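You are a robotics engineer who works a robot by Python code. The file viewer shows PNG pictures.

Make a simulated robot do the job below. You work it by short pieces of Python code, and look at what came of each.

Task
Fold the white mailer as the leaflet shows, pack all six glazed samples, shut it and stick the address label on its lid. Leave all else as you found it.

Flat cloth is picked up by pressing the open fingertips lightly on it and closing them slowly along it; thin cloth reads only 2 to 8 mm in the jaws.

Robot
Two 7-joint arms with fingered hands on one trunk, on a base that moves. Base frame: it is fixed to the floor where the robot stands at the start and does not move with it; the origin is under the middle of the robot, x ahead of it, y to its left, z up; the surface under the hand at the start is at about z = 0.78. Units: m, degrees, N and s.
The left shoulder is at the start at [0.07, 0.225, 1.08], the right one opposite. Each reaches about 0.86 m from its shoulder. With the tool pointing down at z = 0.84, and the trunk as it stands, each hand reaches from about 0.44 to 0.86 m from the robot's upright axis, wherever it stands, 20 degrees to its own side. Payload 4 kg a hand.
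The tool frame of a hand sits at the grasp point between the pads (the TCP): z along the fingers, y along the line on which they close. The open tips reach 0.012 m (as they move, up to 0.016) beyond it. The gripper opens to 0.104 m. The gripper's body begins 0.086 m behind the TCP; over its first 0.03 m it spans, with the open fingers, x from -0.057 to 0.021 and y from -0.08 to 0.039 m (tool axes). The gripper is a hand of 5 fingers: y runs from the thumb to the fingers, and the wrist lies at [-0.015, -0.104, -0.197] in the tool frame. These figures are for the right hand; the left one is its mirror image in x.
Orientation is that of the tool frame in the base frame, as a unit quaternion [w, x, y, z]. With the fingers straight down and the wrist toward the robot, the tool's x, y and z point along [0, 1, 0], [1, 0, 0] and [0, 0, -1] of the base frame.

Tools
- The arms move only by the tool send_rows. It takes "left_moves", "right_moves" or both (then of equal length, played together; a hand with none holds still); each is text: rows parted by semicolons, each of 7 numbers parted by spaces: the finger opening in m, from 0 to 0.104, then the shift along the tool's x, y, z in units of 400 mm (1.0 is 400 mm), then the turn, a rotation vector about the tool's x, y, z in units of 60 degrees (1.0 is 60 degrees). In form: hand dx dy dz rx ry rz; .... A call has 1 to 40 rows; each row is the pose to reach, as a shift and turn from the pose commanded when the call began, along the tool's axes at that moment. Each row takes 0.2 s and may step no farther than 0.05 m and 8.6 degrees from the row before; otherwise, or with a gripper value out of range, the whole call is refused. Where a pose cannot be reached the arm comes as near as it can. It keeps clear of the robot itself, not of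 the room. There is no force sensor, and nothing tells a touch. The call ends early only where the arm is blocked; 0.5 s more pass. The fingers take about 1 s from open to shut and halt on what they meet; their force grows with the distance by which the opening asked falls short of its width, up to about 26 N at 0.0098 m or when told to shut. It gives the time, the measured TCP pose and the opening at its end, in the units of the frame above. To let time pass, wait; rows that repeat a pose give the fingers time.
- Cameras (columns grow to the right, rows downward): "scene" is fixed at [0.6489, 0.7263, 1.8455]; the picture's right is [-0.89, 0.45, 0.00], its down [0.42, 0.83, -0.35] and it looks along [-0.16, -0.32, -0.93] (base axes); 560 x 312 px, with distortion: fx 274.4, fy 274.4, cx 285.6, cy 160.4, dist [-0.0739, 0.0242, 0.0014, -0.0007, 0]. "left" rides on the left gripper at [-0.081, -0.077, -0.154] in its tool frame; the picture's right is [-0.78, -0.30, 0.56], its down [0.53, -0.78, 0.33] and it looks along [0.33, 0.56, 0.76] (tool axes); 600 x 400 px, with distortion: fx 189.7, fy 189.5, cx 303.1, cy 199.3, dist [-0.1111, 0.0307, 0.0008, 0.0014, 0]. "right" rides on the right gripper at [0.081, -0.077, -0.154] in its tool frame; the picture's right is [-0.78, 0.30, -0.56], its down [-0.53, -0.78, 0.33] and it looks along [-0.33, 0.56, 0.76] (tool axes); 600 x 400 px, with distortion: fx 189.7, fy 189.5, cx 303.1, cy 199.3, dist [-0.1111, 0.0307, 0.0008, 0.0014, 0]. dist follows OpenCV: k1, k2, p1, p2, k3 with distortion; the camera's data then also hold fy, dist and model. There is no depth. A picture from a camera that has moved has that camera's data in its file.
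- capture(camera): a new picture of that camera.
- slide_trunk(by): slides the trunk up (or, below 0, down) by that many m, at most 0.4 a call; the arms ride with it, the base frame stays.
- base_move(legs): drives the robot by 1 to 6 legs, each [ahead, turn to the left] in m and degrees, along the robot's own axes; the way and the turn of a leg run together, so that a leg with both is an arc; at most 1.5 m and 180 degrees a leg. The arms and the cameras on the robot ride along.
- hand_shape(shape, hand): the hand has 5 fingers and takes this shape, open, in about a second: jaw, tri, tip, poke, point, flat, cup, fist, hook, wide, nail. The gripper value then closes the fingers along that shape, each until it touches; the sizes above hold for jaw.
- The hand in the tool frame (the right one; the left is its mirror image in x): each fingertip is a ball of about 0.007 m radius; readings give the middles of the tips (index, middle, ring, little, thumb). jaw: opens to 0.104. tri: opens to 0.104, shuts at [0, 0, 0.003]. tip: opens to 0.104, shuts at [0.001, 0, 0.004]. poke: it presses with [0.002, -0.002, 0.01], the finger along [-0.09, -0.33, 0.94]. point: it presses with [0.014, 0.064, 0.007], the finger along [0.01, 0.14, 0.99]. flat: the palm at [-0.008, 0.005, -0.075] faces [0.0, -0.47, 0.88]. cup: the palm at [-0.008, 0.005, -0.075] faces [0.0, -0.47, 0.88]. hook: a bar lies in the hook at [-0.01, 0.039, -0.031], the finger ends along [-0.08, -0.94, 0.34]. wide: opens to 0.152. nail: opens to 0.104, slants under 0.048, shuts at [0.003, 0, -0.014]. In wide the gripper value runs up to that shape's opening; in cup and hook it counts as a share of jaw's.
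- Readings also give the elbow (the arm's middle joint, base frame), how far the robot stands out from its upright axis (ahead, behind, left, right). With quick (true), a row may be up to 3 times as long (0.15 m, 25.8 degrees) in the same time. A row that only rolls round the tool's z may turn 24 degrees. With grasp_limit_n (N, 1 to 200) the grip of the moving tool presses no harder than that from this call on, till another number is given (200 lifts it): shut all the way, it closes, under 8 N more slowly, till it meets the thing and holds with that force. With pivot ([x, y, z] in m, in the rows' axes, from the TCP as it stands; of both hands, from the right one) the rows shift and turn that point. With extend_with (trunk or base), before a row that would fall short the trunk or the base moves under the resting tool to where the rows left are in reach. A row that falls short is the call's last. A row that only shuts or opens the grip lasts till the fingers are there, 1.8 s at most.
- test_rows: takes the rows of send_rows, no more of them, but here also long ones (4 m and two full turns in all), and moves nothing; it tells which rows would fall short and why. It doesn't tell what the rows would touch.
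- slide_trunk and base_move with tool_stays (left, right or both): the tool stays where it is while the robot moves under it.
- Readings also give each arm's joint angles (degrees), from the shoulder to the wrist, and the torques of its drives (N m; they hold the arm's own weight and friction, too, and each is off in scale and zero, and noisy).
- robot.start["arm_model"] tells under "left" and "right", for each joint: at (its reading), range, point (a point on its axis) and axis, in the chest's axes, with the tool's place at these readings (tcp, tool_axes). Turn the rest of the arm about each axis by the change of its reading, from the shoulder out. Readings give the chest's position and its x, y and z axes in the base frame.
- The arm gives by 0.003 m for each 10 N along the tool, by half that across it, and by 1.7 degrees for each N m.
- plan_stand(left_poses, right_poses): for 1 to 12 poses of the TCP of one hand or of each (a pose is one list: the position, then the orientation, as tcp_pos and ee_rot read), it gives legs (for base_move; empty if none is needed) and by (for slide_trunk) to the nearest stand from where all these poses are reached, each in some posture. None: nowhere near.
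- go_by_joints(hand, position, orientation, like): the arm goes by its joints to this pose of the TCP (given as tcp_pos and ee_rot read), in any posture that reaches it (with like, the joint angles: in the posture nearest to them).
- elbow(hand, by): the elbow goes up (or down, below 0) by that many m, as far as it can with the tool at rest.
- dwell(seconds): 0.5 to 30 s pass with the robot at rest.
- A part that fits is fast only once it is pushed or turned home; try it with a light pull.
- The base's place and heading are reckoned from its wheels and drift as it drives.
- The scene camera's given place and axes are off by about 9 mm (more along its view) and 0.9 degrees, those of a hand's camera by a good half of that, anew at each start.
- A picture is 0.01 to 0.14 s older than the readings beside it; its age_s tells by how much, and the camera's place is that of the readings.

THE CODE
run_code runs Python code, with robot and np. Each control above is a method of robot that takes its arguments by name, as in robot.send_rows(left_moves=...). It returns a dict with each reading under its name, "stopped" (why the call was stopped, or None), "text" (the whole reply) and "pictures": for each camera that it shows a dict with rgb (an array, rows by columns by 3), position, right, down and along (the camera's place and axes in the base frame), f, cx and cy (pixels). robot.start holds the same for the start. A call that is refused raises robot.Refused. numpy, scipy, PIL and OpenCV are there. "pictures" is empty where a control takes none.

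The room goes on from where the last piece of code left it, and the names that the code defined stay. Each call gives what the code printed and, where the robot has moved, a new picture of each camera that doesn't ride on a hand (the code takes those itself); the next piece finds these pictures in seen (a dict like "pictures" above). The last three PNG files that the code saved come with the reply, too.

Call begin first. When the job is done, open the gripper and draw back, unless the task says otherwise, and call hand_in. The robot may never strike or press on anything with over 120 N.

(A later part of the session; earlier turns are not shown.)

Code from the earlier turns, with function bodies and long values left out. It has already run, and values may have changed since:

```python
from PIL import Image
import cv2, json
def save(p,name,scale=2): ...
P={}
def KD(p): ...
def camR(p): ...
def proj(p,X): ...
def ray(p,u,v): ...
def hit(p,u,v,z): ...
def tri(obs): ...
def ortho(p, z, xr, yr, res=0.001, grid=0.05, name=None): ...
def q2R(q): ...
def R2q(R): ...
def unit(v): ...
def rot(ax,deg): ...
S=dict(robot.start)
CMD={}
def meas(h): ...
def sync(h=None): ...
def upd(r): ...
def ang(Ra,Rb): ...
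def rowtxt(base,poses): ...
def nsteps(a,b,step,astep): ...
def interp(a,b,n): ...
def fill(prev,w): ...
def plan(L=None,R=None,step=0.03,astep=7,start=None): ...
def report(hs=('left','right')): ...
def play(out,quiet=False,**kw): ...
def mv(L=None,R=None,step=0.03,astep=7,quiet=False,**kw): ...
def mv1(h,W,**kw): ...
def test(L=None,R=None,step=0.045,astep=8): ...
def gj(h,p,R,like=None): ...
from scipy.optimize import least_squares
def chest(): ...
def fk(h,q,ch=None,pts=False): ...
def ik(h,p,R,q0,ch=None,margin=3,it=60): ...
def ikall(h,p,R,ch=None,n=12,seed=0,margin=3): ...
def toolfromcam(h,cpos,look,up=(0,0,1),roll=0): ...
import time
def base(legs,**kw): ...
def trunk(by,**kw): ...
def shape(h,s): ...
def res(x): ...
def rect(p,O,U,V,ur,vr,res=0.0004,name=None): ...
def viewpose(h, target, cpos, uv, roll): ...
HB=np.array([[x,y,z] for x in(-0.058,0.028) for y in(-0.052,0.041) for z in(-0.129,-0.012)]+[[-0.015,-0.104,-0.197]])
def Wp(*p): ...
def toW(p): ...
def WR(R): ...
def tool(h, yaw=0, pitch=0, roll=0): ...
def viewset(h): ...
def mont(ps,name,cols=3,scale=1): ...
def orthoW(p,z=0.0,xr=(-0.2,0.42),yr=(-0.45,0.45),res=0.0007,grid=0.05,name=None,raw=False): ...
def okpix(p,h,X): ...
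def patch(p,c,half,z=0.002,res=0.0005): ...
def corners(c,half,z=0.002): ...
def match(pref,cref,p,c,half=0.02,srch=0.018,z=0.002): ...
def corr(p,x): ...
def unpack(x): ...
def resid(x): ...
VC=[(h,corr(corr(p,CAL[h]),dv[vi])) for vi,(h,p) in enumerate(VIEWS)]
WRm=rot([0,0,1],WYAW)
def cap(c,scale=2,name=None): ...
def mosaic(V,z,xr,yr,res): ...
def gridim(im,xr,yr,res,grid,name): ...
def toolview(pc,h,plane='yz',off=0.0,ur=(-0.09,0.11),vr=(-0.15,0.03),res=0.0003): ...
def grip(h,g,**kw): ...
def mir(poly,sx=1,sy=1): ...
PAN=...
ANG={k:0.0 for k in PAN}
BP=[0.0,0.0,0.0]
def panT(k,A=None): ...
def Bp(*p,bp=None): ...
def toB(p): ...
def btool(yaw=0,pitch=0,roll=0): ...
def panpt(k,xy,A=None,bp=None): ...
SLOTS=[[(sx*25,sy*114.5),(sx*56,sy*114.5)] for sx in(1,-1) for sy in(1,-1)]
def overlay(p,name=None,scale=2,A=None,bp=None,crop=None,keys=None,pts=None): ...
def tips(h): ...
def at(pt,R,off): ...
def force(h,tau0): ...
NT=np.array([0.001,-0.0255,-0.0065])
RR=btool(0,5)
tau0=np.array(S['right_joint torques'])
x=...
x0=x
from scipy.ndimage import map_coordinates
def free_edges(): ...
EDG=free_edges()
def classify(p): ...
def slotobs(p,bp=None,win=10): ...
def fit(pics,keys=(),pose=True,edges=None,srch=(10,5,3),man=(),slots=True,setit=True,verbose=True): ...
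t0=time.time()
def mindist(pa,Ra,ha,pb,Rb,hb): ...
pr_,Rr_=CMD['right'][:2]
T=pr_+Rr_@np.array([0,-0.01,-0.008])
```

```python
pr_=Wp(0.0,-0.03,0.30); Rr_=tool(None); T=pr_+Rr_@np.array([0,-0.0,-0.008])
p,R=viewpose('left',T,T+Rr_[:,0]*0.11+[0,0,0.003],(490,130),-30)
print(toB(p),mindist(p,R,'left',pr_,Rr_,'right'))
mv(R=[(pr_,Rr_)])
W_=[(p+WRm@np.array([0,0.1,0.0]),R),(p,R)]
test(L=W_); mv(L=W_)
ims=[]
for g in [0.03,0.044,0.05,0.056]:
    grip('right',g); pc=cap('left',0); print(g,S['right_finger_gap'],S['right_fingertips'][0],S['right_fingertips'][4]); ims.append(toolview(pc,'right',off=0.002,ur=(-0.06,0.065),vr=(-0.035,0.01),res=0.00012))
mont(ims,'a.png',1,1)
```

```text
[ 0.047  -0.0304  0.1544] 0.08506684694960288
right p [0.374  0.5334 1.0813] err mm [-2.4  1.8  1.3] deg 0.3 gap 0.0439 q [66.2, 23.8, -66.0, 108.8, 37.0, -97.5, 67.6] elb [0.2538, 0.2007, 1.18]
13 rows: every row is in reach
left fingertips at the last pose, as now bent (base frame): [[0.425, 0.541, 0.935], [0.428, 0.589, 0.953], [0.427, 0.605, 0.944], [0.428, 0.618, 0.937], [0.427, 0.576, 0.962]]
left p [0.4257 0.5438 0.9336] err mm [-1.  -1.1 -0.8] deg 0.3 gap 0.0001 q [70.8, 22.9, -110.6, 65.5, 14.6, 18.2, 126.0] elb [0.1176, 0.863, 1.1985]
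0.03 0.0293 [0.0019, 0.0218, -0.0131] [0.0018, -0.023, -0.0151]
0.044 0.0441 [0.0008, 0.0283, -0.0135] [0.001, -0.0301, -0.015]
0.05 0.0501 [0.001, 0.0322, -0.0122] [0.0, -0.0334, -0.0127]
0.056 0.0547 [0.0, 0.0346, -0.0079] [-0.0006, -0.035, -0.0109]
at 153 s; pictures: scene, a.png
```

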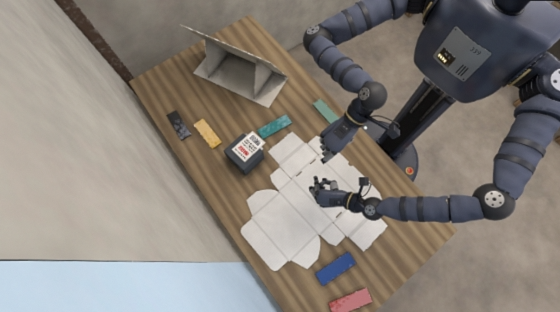

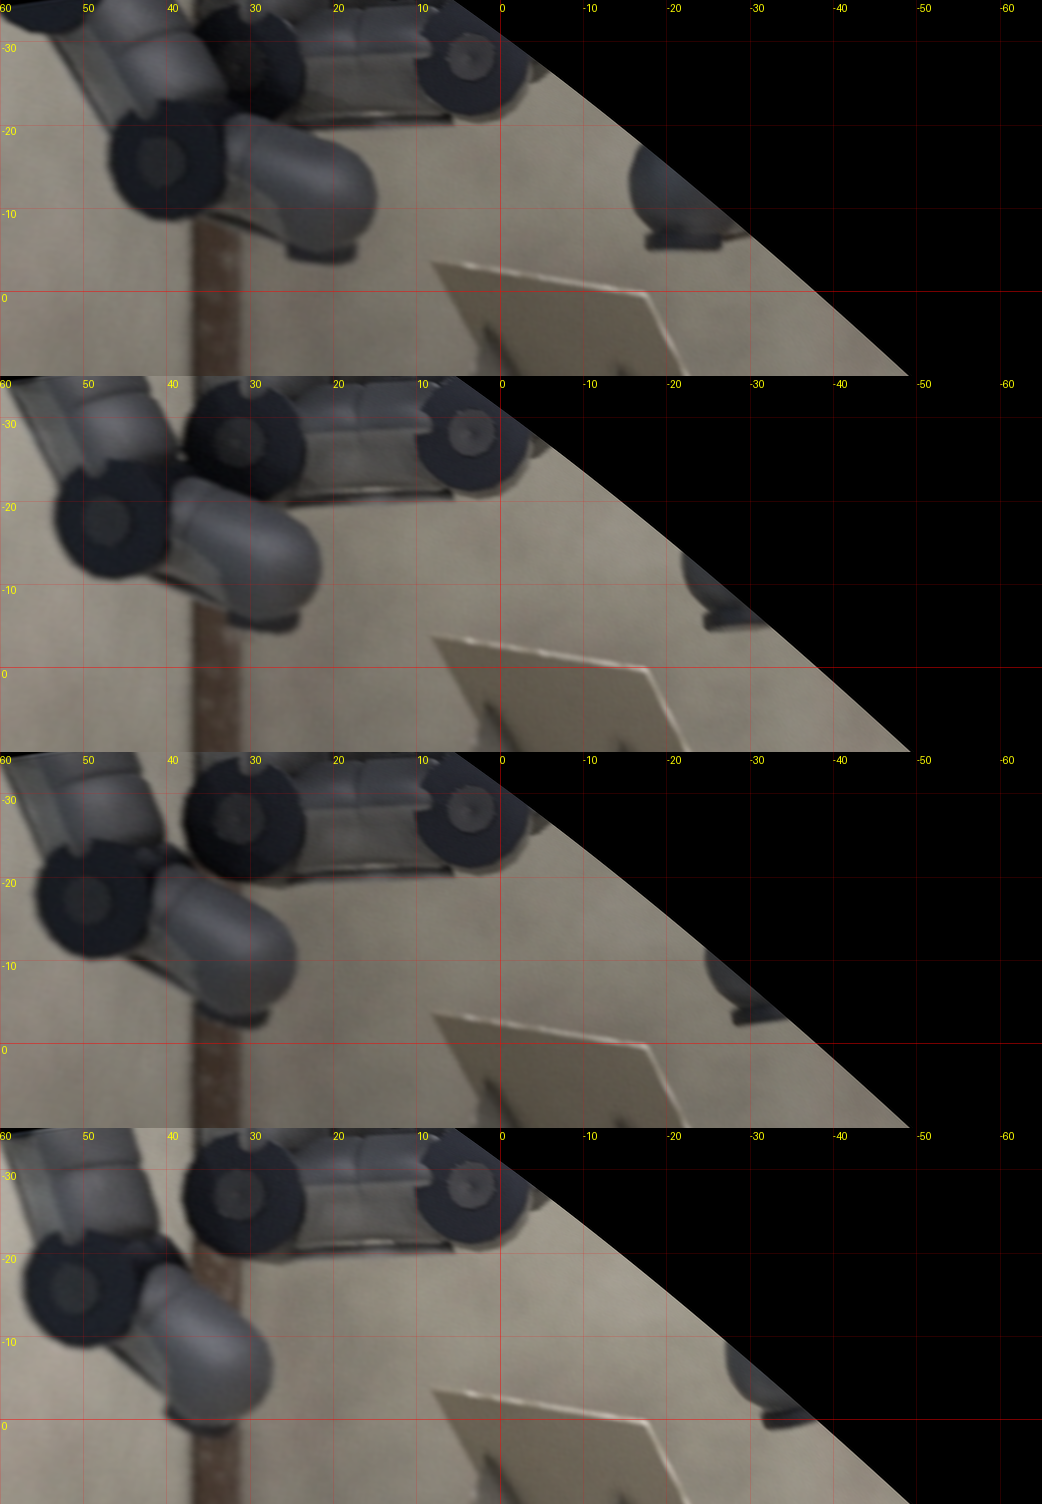

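```python
mv(L=[(CMD['left'][0]+WRm@np.array([0,0.12,0.0]),),(Bp(0.02,0.12,0.12),btool(-75))])
grip('right',0.04)
RR=btool(0,5)
mv(R=[(Bp(-0.14,-0.12,0.2),RR),(at(Bp(-0.165,-0.04,0.03),RR,NT),RR)])
mv(L=[(Bp(0.03,0.0,0.05),),(Bp(0.03,0.0,0.02),)],step=0.02)
def press(h,pos_fn,zs,fmax,axis=2,sign=1,tau0=None):
    tau0=np.array(S[h+'_joint torques']) if tau0 is None else tau0
    for z in zs:
        if not mv1(h,[(pos_fn(z),)],quiet=True,step=0.004): break
        f=force(h,tau0); print(' ',h,round(z,4),'err',((meas(h)[0]-CMD[h][0])@WRm*1000).round(1),'F',f.round(1),S[h+'_fingertips'][0],S[h+'_fingertips'][4])
        if sign*f[axis]>fmax: break
    return z,tau0
zl,tauL=press('left',lambda z:Bp(0.03,0.0,z),[0.012,0.009,0.006,0.004,0.002],15)
NT=np.array([0.001,-0.0225,-0.0055])
mv(R=[(at(Bp(-0.16,-0.04,0.006),RR,NT),RR)],step=0.01)
zr,tauR=press('right',lambda z:at(Bp(-0.16,-0.04,z),RR,NT),[0.003,0.0015,0.0005,-0.0005,-0.0015,-0.0025],1.5)
fit([cap('left',0),cap('right',0)])
overlay(P['left'],'a.png',2)
```

```text
left p [0.3621 0.6841 0.9001] err mm [0.1 0.8 0.1] deg 0.3 gap 0.0001 q [93.3, 26.7, -137.1, 79.4, -21.9, 19.6, 106.3] elb [0.1238, 0.8883, 1.309]
right p [0.251  0.4851 0.8037] err mm [ 1.4 -1.8 -2. ] deg 0.2 gap 0.0411 q [32.6, 31.5, -86.8, 108.2, -7.8, -74.5, 87.2] elb [0.1372, 0.1353, 1.0582]
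left p [0.4052 0.5683 0.7997] err mm [ 2.8 -1.6 -0.3] deg 0.3 gap 0.0001 q [72.6, 6.4, -127.1, 50.2, -30.4, 21.9, 112.5] elb [0.1568, 0.7824, 1.1961]
  left 0.012 err [ 1.  -0.8  0.7] F [-0.1 -0.8  3.3] [-0.0028, -0.0008, 0.0025] [-0.0057, -0.0027, -0.042]
  left 0.009 err [ 1.2 -1.2  3.5] F [-2.2  1.2 10.8] [-0.0028, -0.0008, 0.0025] [-0.0057, -0.0027, -0.042]
  left 0.006 err [ 2.3 -3.3  7.5] F [-2.  -0.1 12.5] [-0.0031, -0.0029, 0.0017] [-0.0062, -0.0043, -0.0409]
  left 0.004 err [ 2.  -4.2  9.4] F [-2.2 -0.9 18.2] [-0.0031, -0.0029, 0.0017] [-0.0068, -0.0038, -0.0416]
right p [0.2527 0.488  0.7821] err mm [ 1.3  0.6 -0.4] deg 0.2 gap 0.0411 q [31.2, 29.9, -86.8, 103.0, -9.4, -71.0, 88.1] elb [0.129, 0.1426, 1.0527]
  right 0.003 err [-1.1 -0.1  0.2] F [-0.5 -0.1  0.3] [0.0004, 0.0277, -0.0139] [0.0011, -0.0282, -0.0157]
  right 0.0015 err [-0.1 -0.4  0.2] F [-0.6  0.4  1.1] [0.0004, 0.0277, -0.0139] [0.0011, -0.0282, -0.0157]
  right 0.0005 err [-0.  -0.1  0.2] F [-0.   0.2  0.5] [0.0004, 0.0277, -0.0139] [0.0011, -0.0282, -0.0157]
  right -0.0005 err [0.2 1.4 1. ] F [-0.   0.1  0.2] [0.0004, 0.0277, -0.0139] [0.0011, -0.0282, -0.0157]
  right -0.0015 err [-1.   0.1  0.9] F [-0.3  0.4  2.3] [0.0004, 0.0277, -0.0139] [0.0011, -0.0282, -0.0157]
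fit pose [4.6 1.4 1.3] {} edges 150 slots 6 med px 0.56
at 171 s; pictures: scene, a.png
```

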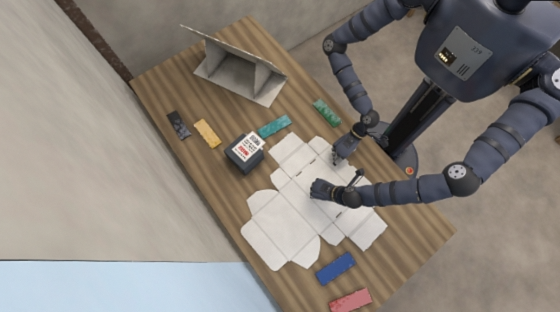

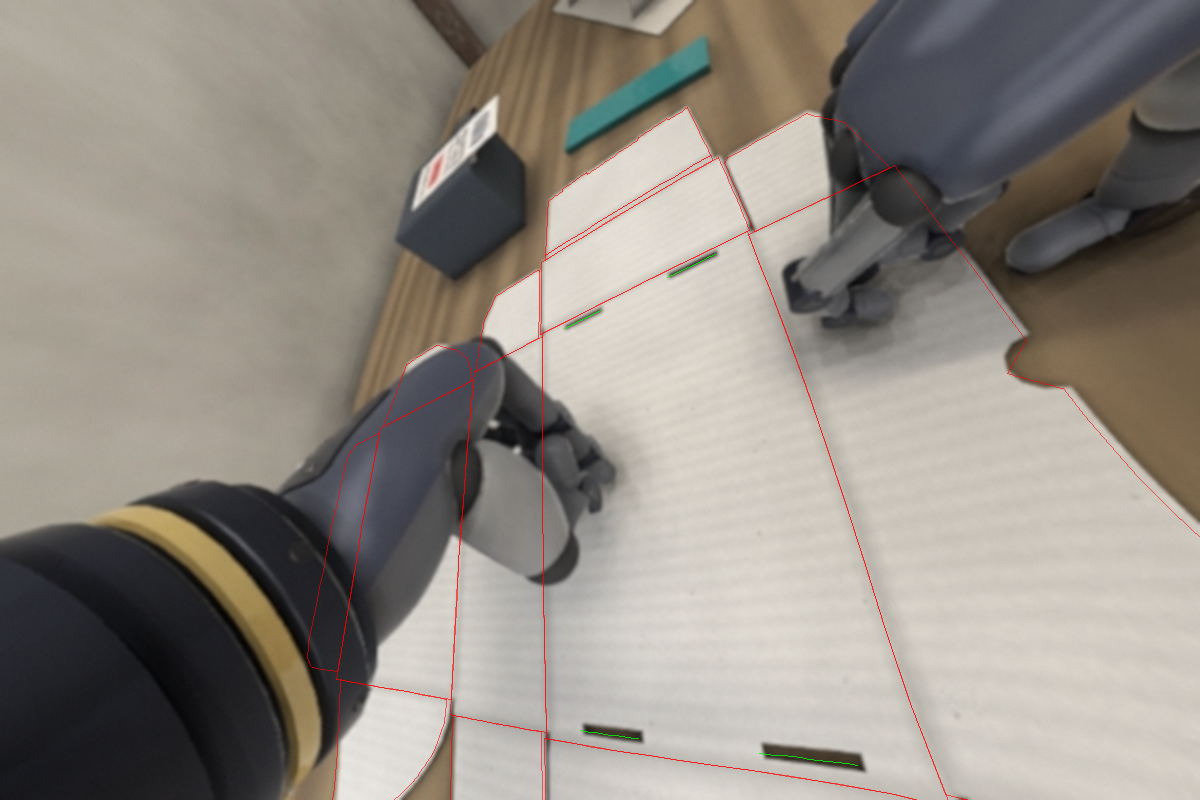

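```python
xr_,_=press('right',lambda x:at(Bp(x,-0.04,-0.0012),RR,NT),[-0.155,-0.152,-0.150,-0.1485,-0.147,-0.1455,-0.144],5.5,axis=0,sign=-1,tau0=tauR)
r0=-xr_-0.0765
def arcF(th,r): return at(Bp(-0.0765-r*np.cos(np.radians(th)),-0.04,-0.001+r*np.sin(np.radians(th))),RR,NT)
for th in [4,10,20]:
    mv(R=[(arcF(th,r0),)],quiet=True,step=0.003); print(th,force('right',tauR).round(1))
ANG['F']=15
fit([cap('left',0),cap('right',0)],['F'],srch=(20,10,4))
overlay(P['left'],'a.png',2); overlay(P['right'],'b.png',2)
```

```text
right -0.155 err [ 0.2 -1.2  0.5] F [-1.8 -0.8  2.6] [0.0013, 0.0269, -0.0139] [0.0011, -0.0282, -0.0157]
  right -0.152 err [-1.1  0.   0.4] F [-1.8 -0.4  3.1] [0.0013, 0.0269, -0.0139] [0.0019, -0.028, -0.0154]
  right -0.15 err [-1.3 -0.4  0.2] F [-3.9  0.7  2.9] [0.0022, 0.0261, -0.0151] [0.0022, -0.0287, -0.015]
  right -0.1485 err [-2.7 -0.3  0.3] F [-4.8  0.5  2.2] [0.0021, 0.027, -0.0135] [0.0026, -0.0272, -0.0148]
  right -0.147 err [-2.5  1.4 -0.4] F [-7.5 -0.3  4.9] [0.0021, 0.027, -0.0135] [0.0008, -0.0287, -0.0149]
4 [-5.8 -0.3 -1.5]
10 [-7.4 -0.9 -1.3]
20 [-0.6 -0.   0.8]
fit pose [8.  0.8 1.4] {'F': np.float64(0.3)} edges 157 slots 5 med px 0.50
at 178 s; pictures: scene, a.png, b.png
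```

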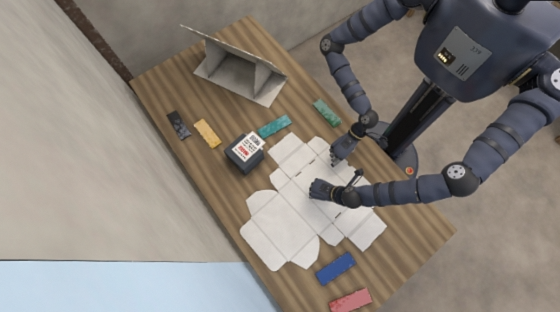

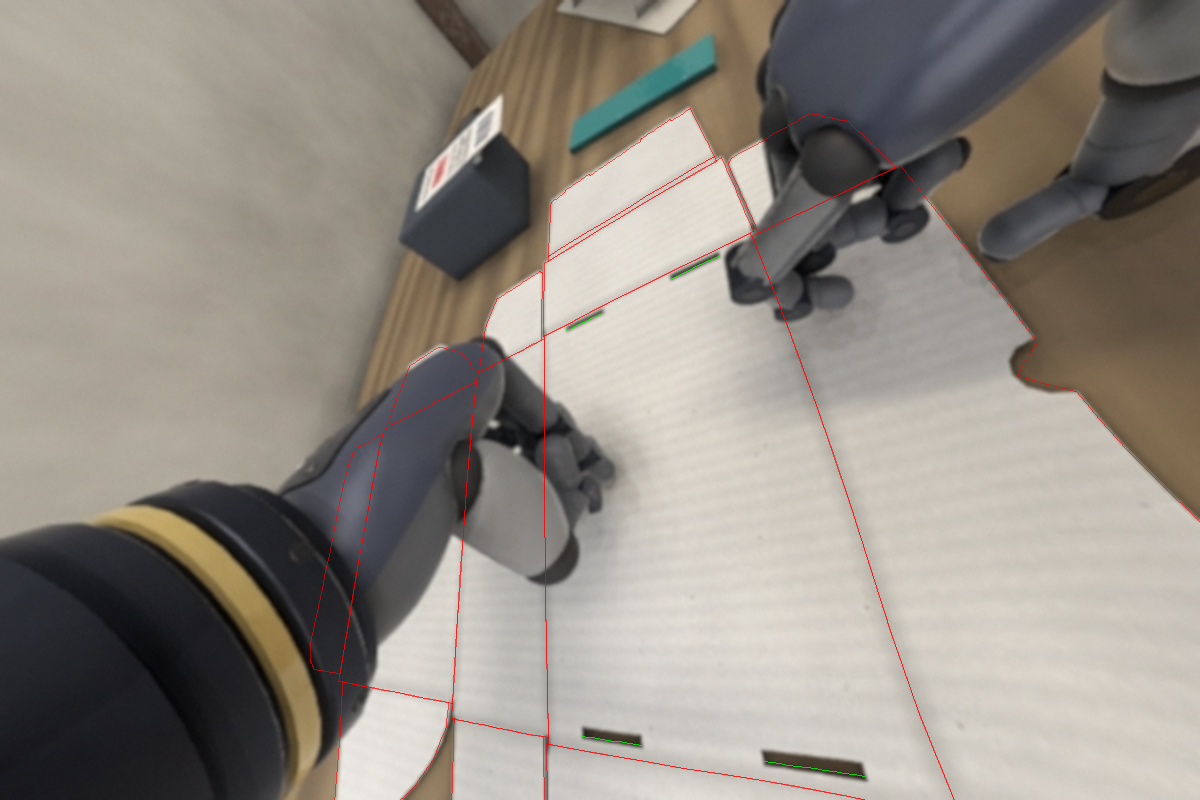

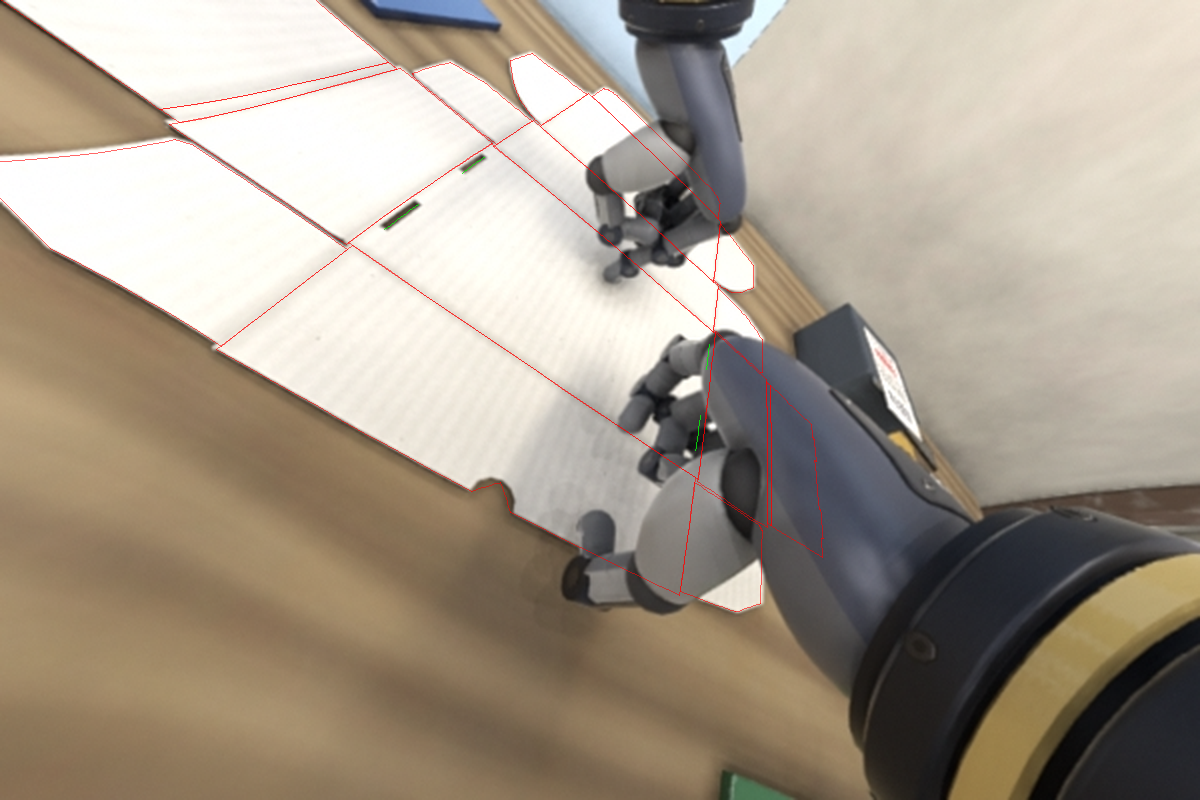

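```python
ANG['F']=0
mv(R=[(at(Bp(-0.165,-0.04,0.02),RR,NT),),(at(Bp(-0.160,-0.04,0.004),RR,NT),)],step=0.01)
tauR=np.array(S['right_joint torques'])
mv(R=[(at(Bp(-0.160,-0.04,-0.001),RR,NT),),(at(Bp(-0.154,-0.04,-0.001),RR,NT),)],step=0.004,quiet=True)
print(force('right',tauR).round(1))
def arcF(th,r,pit):
    R=btool(0,pit); return (at(Bp(-0.0765-r*np.cos(np.radians(th)),-0.04,-0.001+r*np.sin(np.radians(th))),R,NT),R)
W_=[arcF(0,0.0725,5),arcF(0,0.070,5),arcF(0,0.0695,5),arcF(4,0.0695,6),arcF(10,0.069,10),arcF(18,0.0685,14),arcF(27,0.068,16),arcF(36,0.068,16)]
mv(R=W_,step=0.02); print(force('right',tauR).round(1))
ANG['F']=36
cap('left',0);cap('right',0)
overlay(P['left'],'a.png',2); overlay(P['right'],'b.png',2)
```

```text
right p [0.2548 0.4883 0.7807] err mm [-0.1 -0.6  0.2] deg 0.2 gap 0.041 q [32.0, 29.8, -87.4, 102.6, -9.0, -70.8, 88.6] elb [0.1357, 0.1424, 1.0553]
[-0.4 -0.6  0.7]
right p [0.281  0.4954 0.8195] err mm [-1.7 -0.8 -0.4] deg 0.3 gap 0.0408 q [31.8, 30.6, -87.1, 105.8, -20.5, -72.9, 91.3] elb [0.135, 0.1371, 1.0556]
[-2.2 -0.4  1.1]
at 183 s; pictures: scene, a.png, b.png
```

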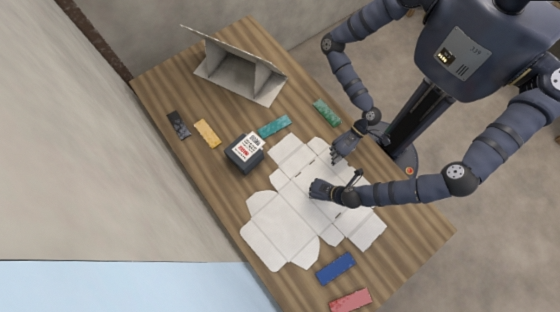

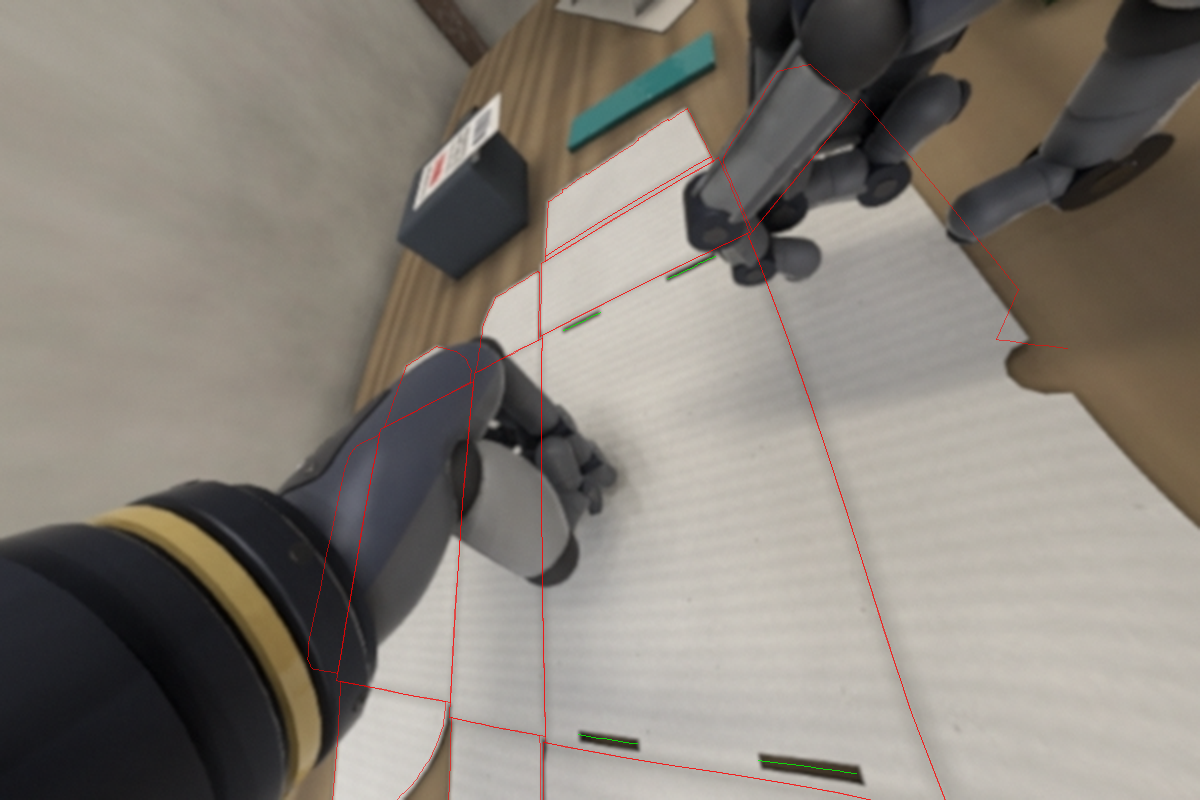

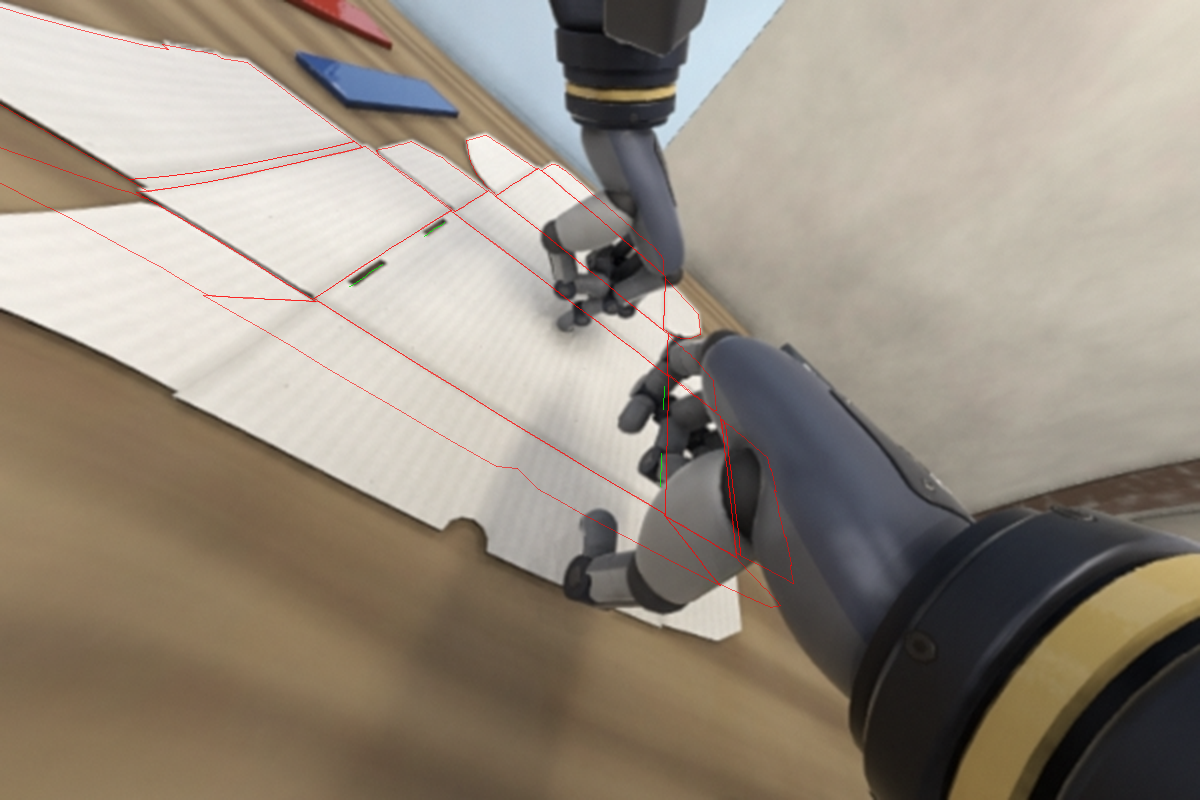

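```python
ANG['F']=0
mv(L=[(Bp(0.03,0.0,0.05),),(Bp(0.0,0.12,0.16),btool(-40))],R=[(CMD['right'][0]+[0,0,0.03],),(Wp(-0.2,-0.24,0.10),tool(None,0,0))])
shape('right','jaw'); grip('right',0.075)
pa=cap('right',0); cap('left',0); fit([P['left'],P['right']])
ims=[orthoW(p,0.008,(-0.32,-0.16),(-0.36,-0.12),0.0003,0.02) for p in (pa,VC[9][1])]
mont(ims,'a.png',2); save(pa,'b.png',2)
```

```text
left p [0.3452 0.6807 0.9402] err mm [-1.3  1.2  0.2] deg 0.2 gap 0.0001 q [24.2, 17.7, -24.5, 101.1, -147.3, 78.4, 172.6] elb [-0.0209, 0.8177, 1.0241]
right p [0.2291 0.2791 0.8791] err mm [-1.2 -2.  -0.9] deg 0.2 gap 0.0408 q [33.0, 73.4, -85.4, 133.0, 0.4, -58.9, 87.3] elb [0.0761, -0.0355, 1.2083]
right jaw 0.0939 [[0.0054, 0.0583, 0.0035], [-0.01, 0.0529, 0.0036], [-0.0287, 0.0525, 0.0016], [-0.0434, 0.0475, -0.0133], [0.0018, -0.0582, 0.002]]
fit pose [8.8 1.6 1.7] {} edges 254 slots 5 med px 0.28
at 190 s; pictures: scene, a.png, b.png
```

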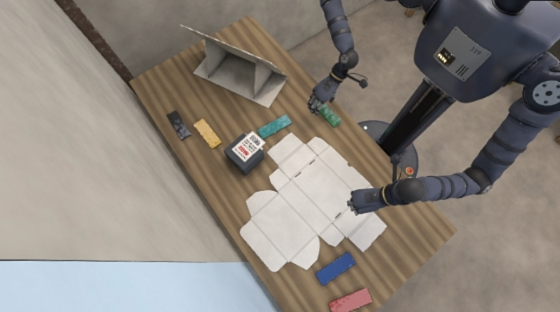

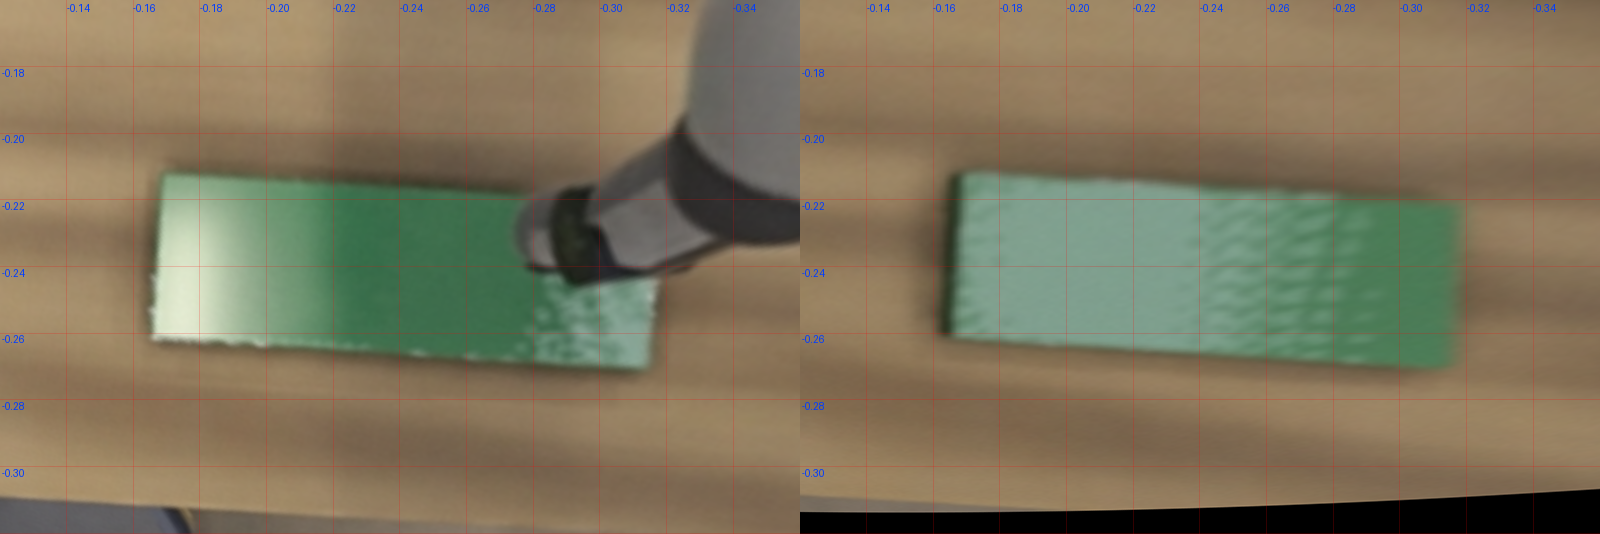

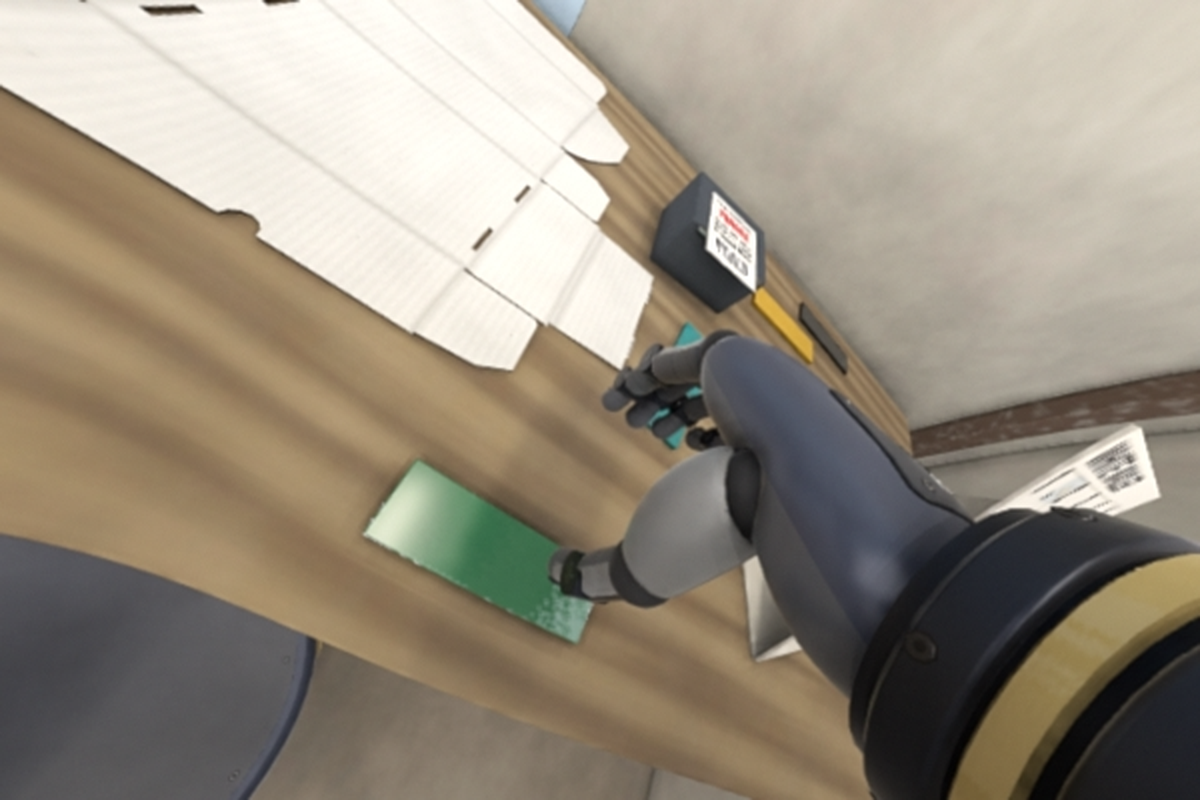

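```python
gj('left',Wp(-0.05,0.22,0.2),tool(None,-20),like=[30,35,-45,110,30,-70,30])
Rg=tool(None,-3.6)
mv(R=[(Wp(-0.241,-0.239,0.06),Rg),(Wp(-0.241,-0.239,0.022),)],step=0.02)
press('right',lambda z:Wp(-0.241,-0.239,z),[0.016,0.0135,0.012,0.011],2)
grip('right',0.0,grasp_limit_n=12); print(S['right_finger_gap'],S['right_fingertips'])
mv(R=[(Wp(-0.241,-0.239,0.04),)],step=0.008); print(S['right_finger_gap'])
cap('right')
```

```text
left p [0.2694 0.7648 0.9797] err mm [-0.6  1.5 -0.3] deg 0.2 gap 0.0001 q [25.4, 49.1, -36.1, 121.0, 38.1, -72.6, 30.1] elb [-0.0873, 0.9563, 1.1088]
right p [0.1896 0.2735 0.8031] err mm [-0.6  0.9  1.1] deg 0.3 gap 0.0739 q [21.8, 66.5, -88.0, 124.1, -15.6, -59.6, 99.3] elb [0.0683, -0.0239, 1.164]
  right 0.016 err [-0.6  0.8  0.5] F [-0.9 -0.1  1.5] [0.0064, 0.0445, 0.0037] [-0.0006, -0.0452, 0.0029]
  right 0.0135 err [0.1 0.7 0.7] F [-1.1 -0.3  1.9] [0.0064, 0.0445, 0.0037] [-0.0006, -0.0452, 0.0029]
  right 0.012 err [-0.4  1.5  0.8] F [-1.  -0.2  1.5] [0.0064, 0.0445, 0.0037] [-0.0006, -0.0452, 0.0029]
  right 0.011 err [0.5 0.9 1.4] F [-0.2 -0.6  3.8] [0.0064, 0.0445, 0.0037] [-0.0006, -0.0452, 0.0029]
0.0554 [[0.0062, 0.033, 0.0038], [-0.0105, 0.0357, 0.0031], [-0.0274, 0.0338, 0.0], [-0.0425, 0.0376, -0.0115], [0.0004, -0.0356, 0.0027]]
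right p [0.1883 0.272  0.8198] err mm [-1.9 -0.6 -0.2] deg 0.3 gap 0.0408 q [24.2, 68.4, -89.3, 127.5, -13.9, -61.1, 98.6] elb [0.0694, -0.0267, 1.1762]
0.0408
at 201 s; pictures: scene, right.png
```

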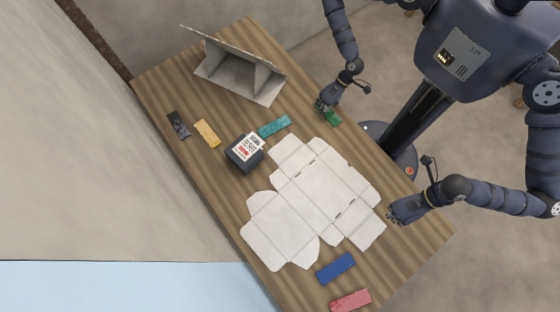

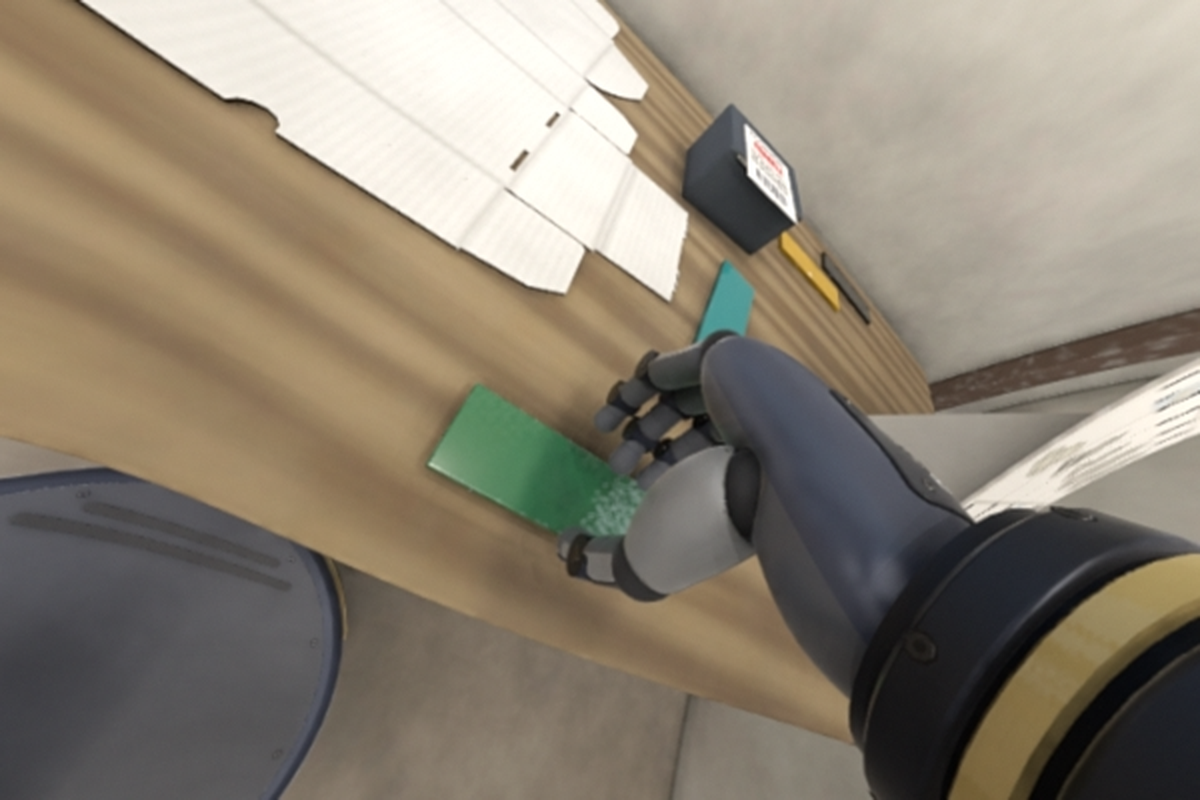

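```python
print(S['right_finger_gap'],S['right_fingertips'])
orthoW(P['right'],0.008,(-0.32,-0.16),(-0.36,-0.12),0.0003,0.02,name='a.png')
```

```text
0.0408 [[0.0064, 0.0306, 0.0045], [-0.0112, 0.0162, 0.0045], [-0.0278, 0.0139, -0.0006], [-0.0435, 0.0437, -0.0124], [0.0004, -0.0342, 0.0035]]
at 201 s; pictures: a.png
```

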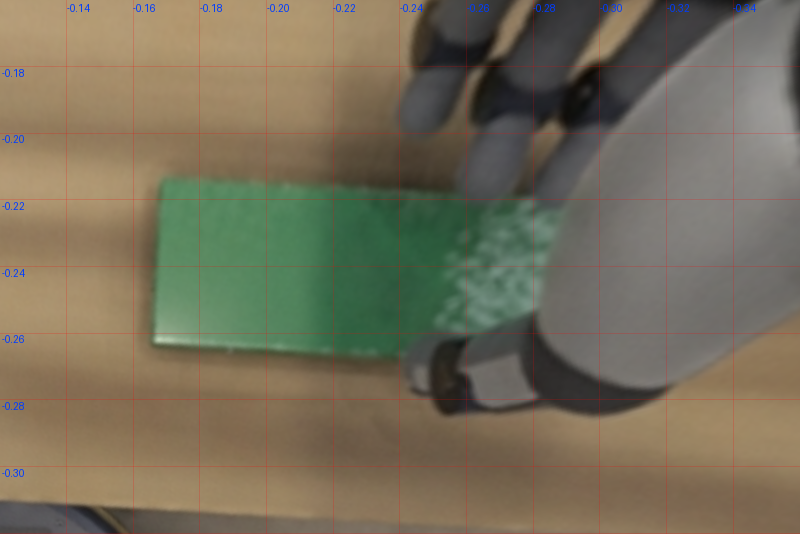

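```python
grip('right',0.068,grasp_limit_n=200)
mv(R=[(Wp(-0.243,-0.238,0.02),),(Wp(-0.243,-0.238,0.0128),)],step=0.01)
grip('right',0.0); print(S['right_finger_gap'],S['right_fingertips'])
upd(robot.dwell(seconds=0.5)); print(S['right_finger_gap'],S['right_fingertips'])
mv(R=[(Wp(-0.243,-0.238,0.03),)],step=0.006); print(S['right_finger_gap'],S['right_fingertips'])
cap('right')
```

```text
right p [0.1881 0.2734 0.7924] err mm [ 0.1  0.3 -0.4] deg 0.3 gap 0.0673 q [22.2, 65.5, -89.3, 122.6, -16.5, -59.4, 100.4] elb [0.0695, -0.0175, 1.1603]
0.0361 [[0.0058, 0.024, 0.0024], [-0.0109, 0.0273, 0.0035], [-0.0278, 0.0207, -0.0017], [-0.0435, 0.0385, -0.0128], [0.0001, -0.0232, 0.0023]]
0.0347 [[0.0045, 0.0234, 0.0032], [-0.0109, 0.0273, 0.0035], [-0.0275, 0.0193, -0.0013], [-0.043, 0.0372, -0.0114], [0.0001, -0.0232, 0.0023]]
right p [0.189  0.2728 0.8116] err mm [ 1.  -0.3  1.6] deg 0.1 gap 0.0321 q [22.8, 67.4, -88.7, 126.0, -14.9, -60.6, 99.0] elb [0.0687, -0.0269, 1.1714]
0.0321 [[0.0065, 0.0231, 0.0043], [-0.0109, 0.0267, 0.0043], [-0.0281, 0.0186, 0.0001], [-0.0429, 0.0318, -0.0115], [-0.0003, -0.0223, 0.0023]]
at 208 s; pictures: scene, right.png
```

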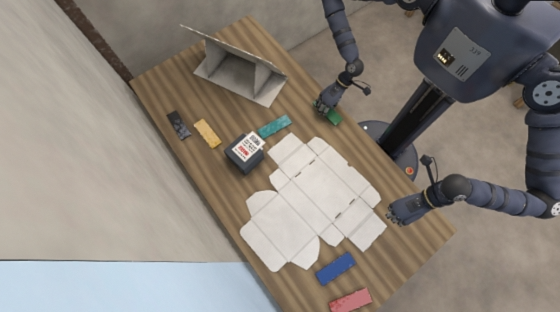

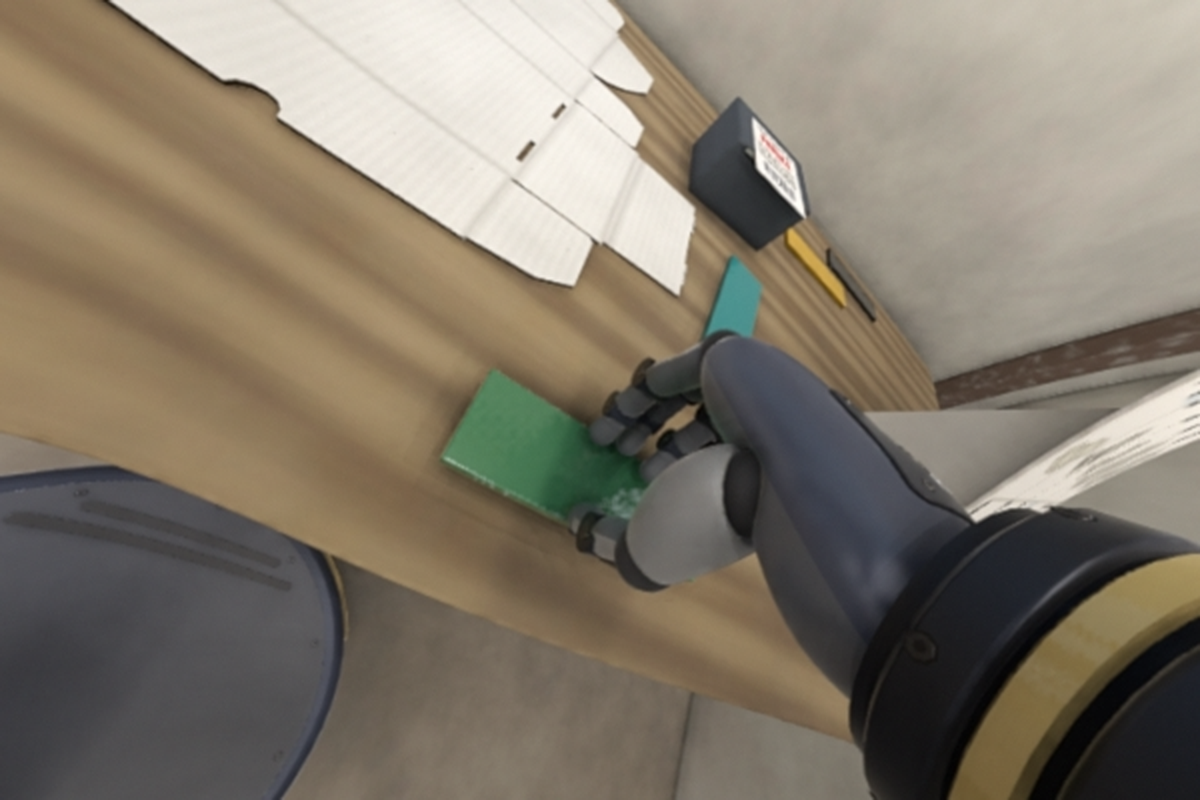

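```python
pc=P['right']
for z in [0.008,0.016,0.024]:
    a=hit(pc,494/2,370/2,0.78+z); b=hit(pc,443/2,455/2,0.78+z); print(z,toW(a),toW(b),np.linalg.norm(a-b))
save(pc,'a.png',4); Image.open('a.png').crop((800,600,1500,1250)).save('a.png')
```

```text
0.008 [-0.2097 -0.173   0.008 ] [-0.2607 -0.1704  0.008 ] 0.05107603615265611
0.016 [-0.2142 -0.1722  0.016 ] [-0.2629 -0.1697  0.016 ] 0.04874567157778228
0.024 [-0.2188 -0.1713  0.024 ] [-0.2651 -0.169   0.024 ] 0.046415307002908454
at 208 s; pictures: a.png
```

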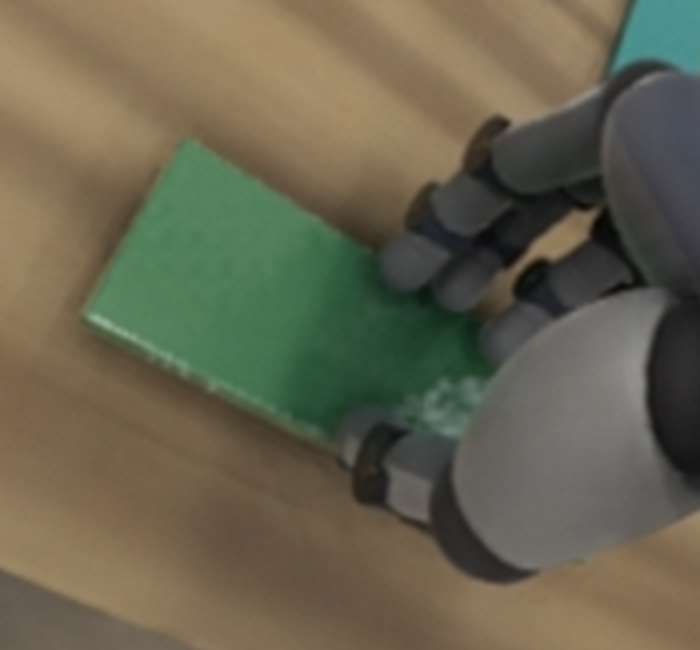

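```python
grip('right',0.06)
mv(R=[(Wp(-0.24,-0.238,0.05),)],quiet=True)
pc=cap('right',0); orthoW(pc,0.008,(-0.32,-0.16),(-0.36,-0.12),0.0003,0.02,name='a.png')
def tilefit(pics,c,yaw,z=0.008,L=0.15,Wd=0.05,col=None,srch=(0.008,0.004,0.003)):
    # c: centre in W; yaw: direction of the short axis; edges found as the strongest colour step
    x=np.array([c[0],c[1],yaw],float)
    pts=[((s*Wd/2,t),(s,0)) for s in(1,-1) for t in np.linspace(-L/2+0.006,L/2-0.006,24)]+[((t,s*L/2),(0,s)) for s in(1,-1) for t in np.linspace(-Wd/2+0.005,Wd/2-0.005,8)]
    def X(x,q): q=np.atleast_2d(q); return Wp(np.c_[q,np.full(len(q),z)]@rot([0,0,1],x[2]).T+[x[0],x[1],0])
    for sr in srch:
        ob=[]
        for p in pics:
            im=p['rgb'].astype(float); cw=toW(p['position']); 
            for q,n in pts:
                nw=rot([0,0,1],x[2])@np.array([n[0],n[1],0]); zz=0
                t=np.arange(-sr-0.003,sr+0.003,0.0002); Q=X(x,np.array(q)+t[:,None]*np.array(n)); 
                if nw@(cw-toW(Q[len(t)//2]))>0: Q=Q-[0,0,0.0072]
                uv=proj(p,Q)
                if (uv<1).any() or (uv[:,0]>im.shape[1]-2).any() or (uv[:,1]>im.shape[0]-2).any(): continue
                v=np.stack([map_coordinates(im[:,:,k],[uv[:,1],uv[:,0]],order=1) for k in range(3)],1); ch=v/np.maximum(v.sum(1,keepdims=True),1)
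                wood=np.linalg.norm(ch-[0.42,0.34,0.24],axis=1)
                if wood[-8:].mean()>0.035 or wood[:8].mean()<0.06: continue
                g=np.linalg.norm(v[:8].mean(0)/v[:8].mean(0).sum()-[1/3,1/3,1/3])
                if col!='black' and g<0.05: continue
                th=0.5*(wood[-8:].mean()+wood[:8].mean()); i=np.where(wood>th)[0].max(); ob.append((np.array(n,float),np.array(q),toW(Q[i])[:2]))
        def res(x):
            Rm=rot([0,0,1],x[2])[:2,:2]; return np.array([n@(Rm.T@(w-x[:2])-q)*1000 for n,q,w in ob]+list((x-[c[0],c[1],yaw])*[5,5,0.01]))
        s=least_squares(res,x,loss='cauchy',f_scale=0.7,x_scale=[0.001,0.001,1]); x=s.x
    print('tile',x,'n',len(ob),'ends',sum(o[0][1]!=0 for o in ob),'med mm %.2f'%np.median(np.abs(s.fun)))
    return x
tg=tilefit([pc],(-0.24,-0.243),-3)
```

```text
tile [-0.2411 -0.2438 -2.1268] n 36 ends 7 med mm 0.36
at 210 s; pictures: scene, a.png
```

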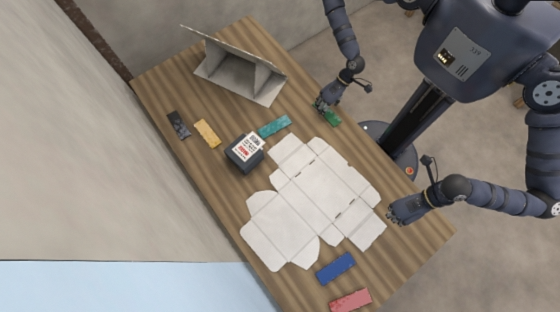

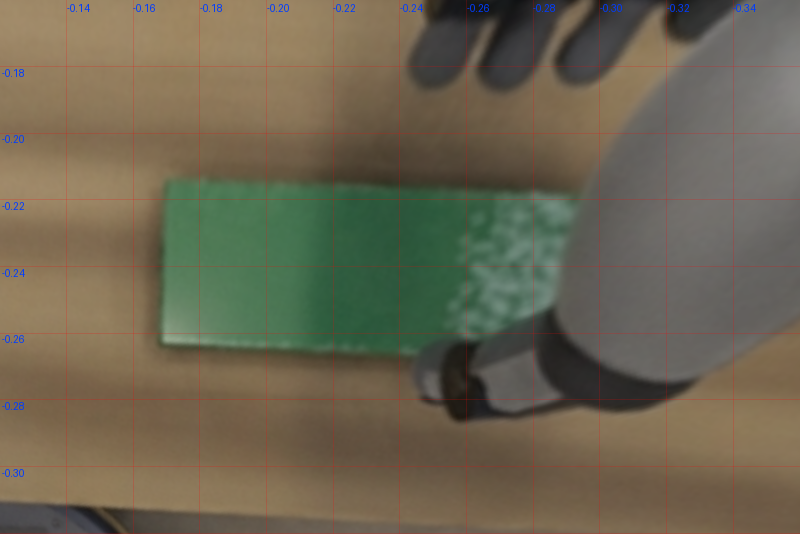

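```python
Rg=tool(None,tg[2],1.2); grip('right',0.056)
G0=lambda z:Wp(tg[0],tg[1]+0.002,z)
mv(R=[(G0(0.025),Rg)],step=0.015)
press('right',G0,[0.016,0.0125,0.011,0.010,0.009],2.5)
grip('right',0.0,grasp_limit_n=10); print(S['right_finger_gap'],S['right_fingertips'])
upd(robot.dwell(seconds=0.7)); print(S['right_finger_gap'],S['right_fingertips'])
mv(R=[(G0(0.03),)],step=0.006); print(S['right_finger_gap'],S['right_fingertips'])
pc=cap('right',0); save(pc,'a.png',4); Image.open('a.png').crop((800,600,1500,1250)).save('a.png')
```

```text
right p [0.1915 0.2704 0.8047] err mm [ 0.8  0.5 -0.3] deg 0.1 gap 0.0556 q [21.5, 67.6, -88.0, 124.5, -17.4, -58.3, 99.4] elb [0.0644, -0.025, 1.17]
  right 0.016 err [-1.2 -0.1 -1.3] F [-1.2 -0.8  2.2] [0.0058, 0.0341, 0.0034] [-0.0002, -0.0358, 0.004]
  right 0.0125 err [-1.3 -0.6 -0.2] F [-0.7 -0.4  3.8] [0.0058, 0.0341, 0.0034] [-0.0002, -0.0358, 0.004]
0.0456 [[0.0055, 0.0291, 0.0035], [-0.0108, 0.0291, 0.0044], [-0.0283, 0.0256, 0.0003], [-0.043, 0.0258, -0.0119], [0.0, -0.033, 0.0035]]
0.043 [[0.0055, 0.0277, 0.0036], [-0.0118, 0.0279, 0.0044], [-0.0283, 0.0256, 0.0003], [-0.0424, 0.025, -0.0127], [-0.0002, -0.0318, 0.0027]]
right p [0.1899 0.2687 0.8108] err mm [-0.8 -1.2  0.8] deg 0.1 gap 0.0365 q [22.5, 68.6, -89.1, 125.4, -17.5, -58.4, 99.9] elb [0.0657, -0.03, 1.1775]
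0.0365 [[0.0054, 0.0262, 0.0045], [-0.0114, 0.0283, 0.0043], [-0.0278, 0.0238, -0.0004], [-0.0427, 0.0222, -0.0118], [-0.0002, -0.0271, 0.002]]
at 216 s; pictures: scene, a.png
```

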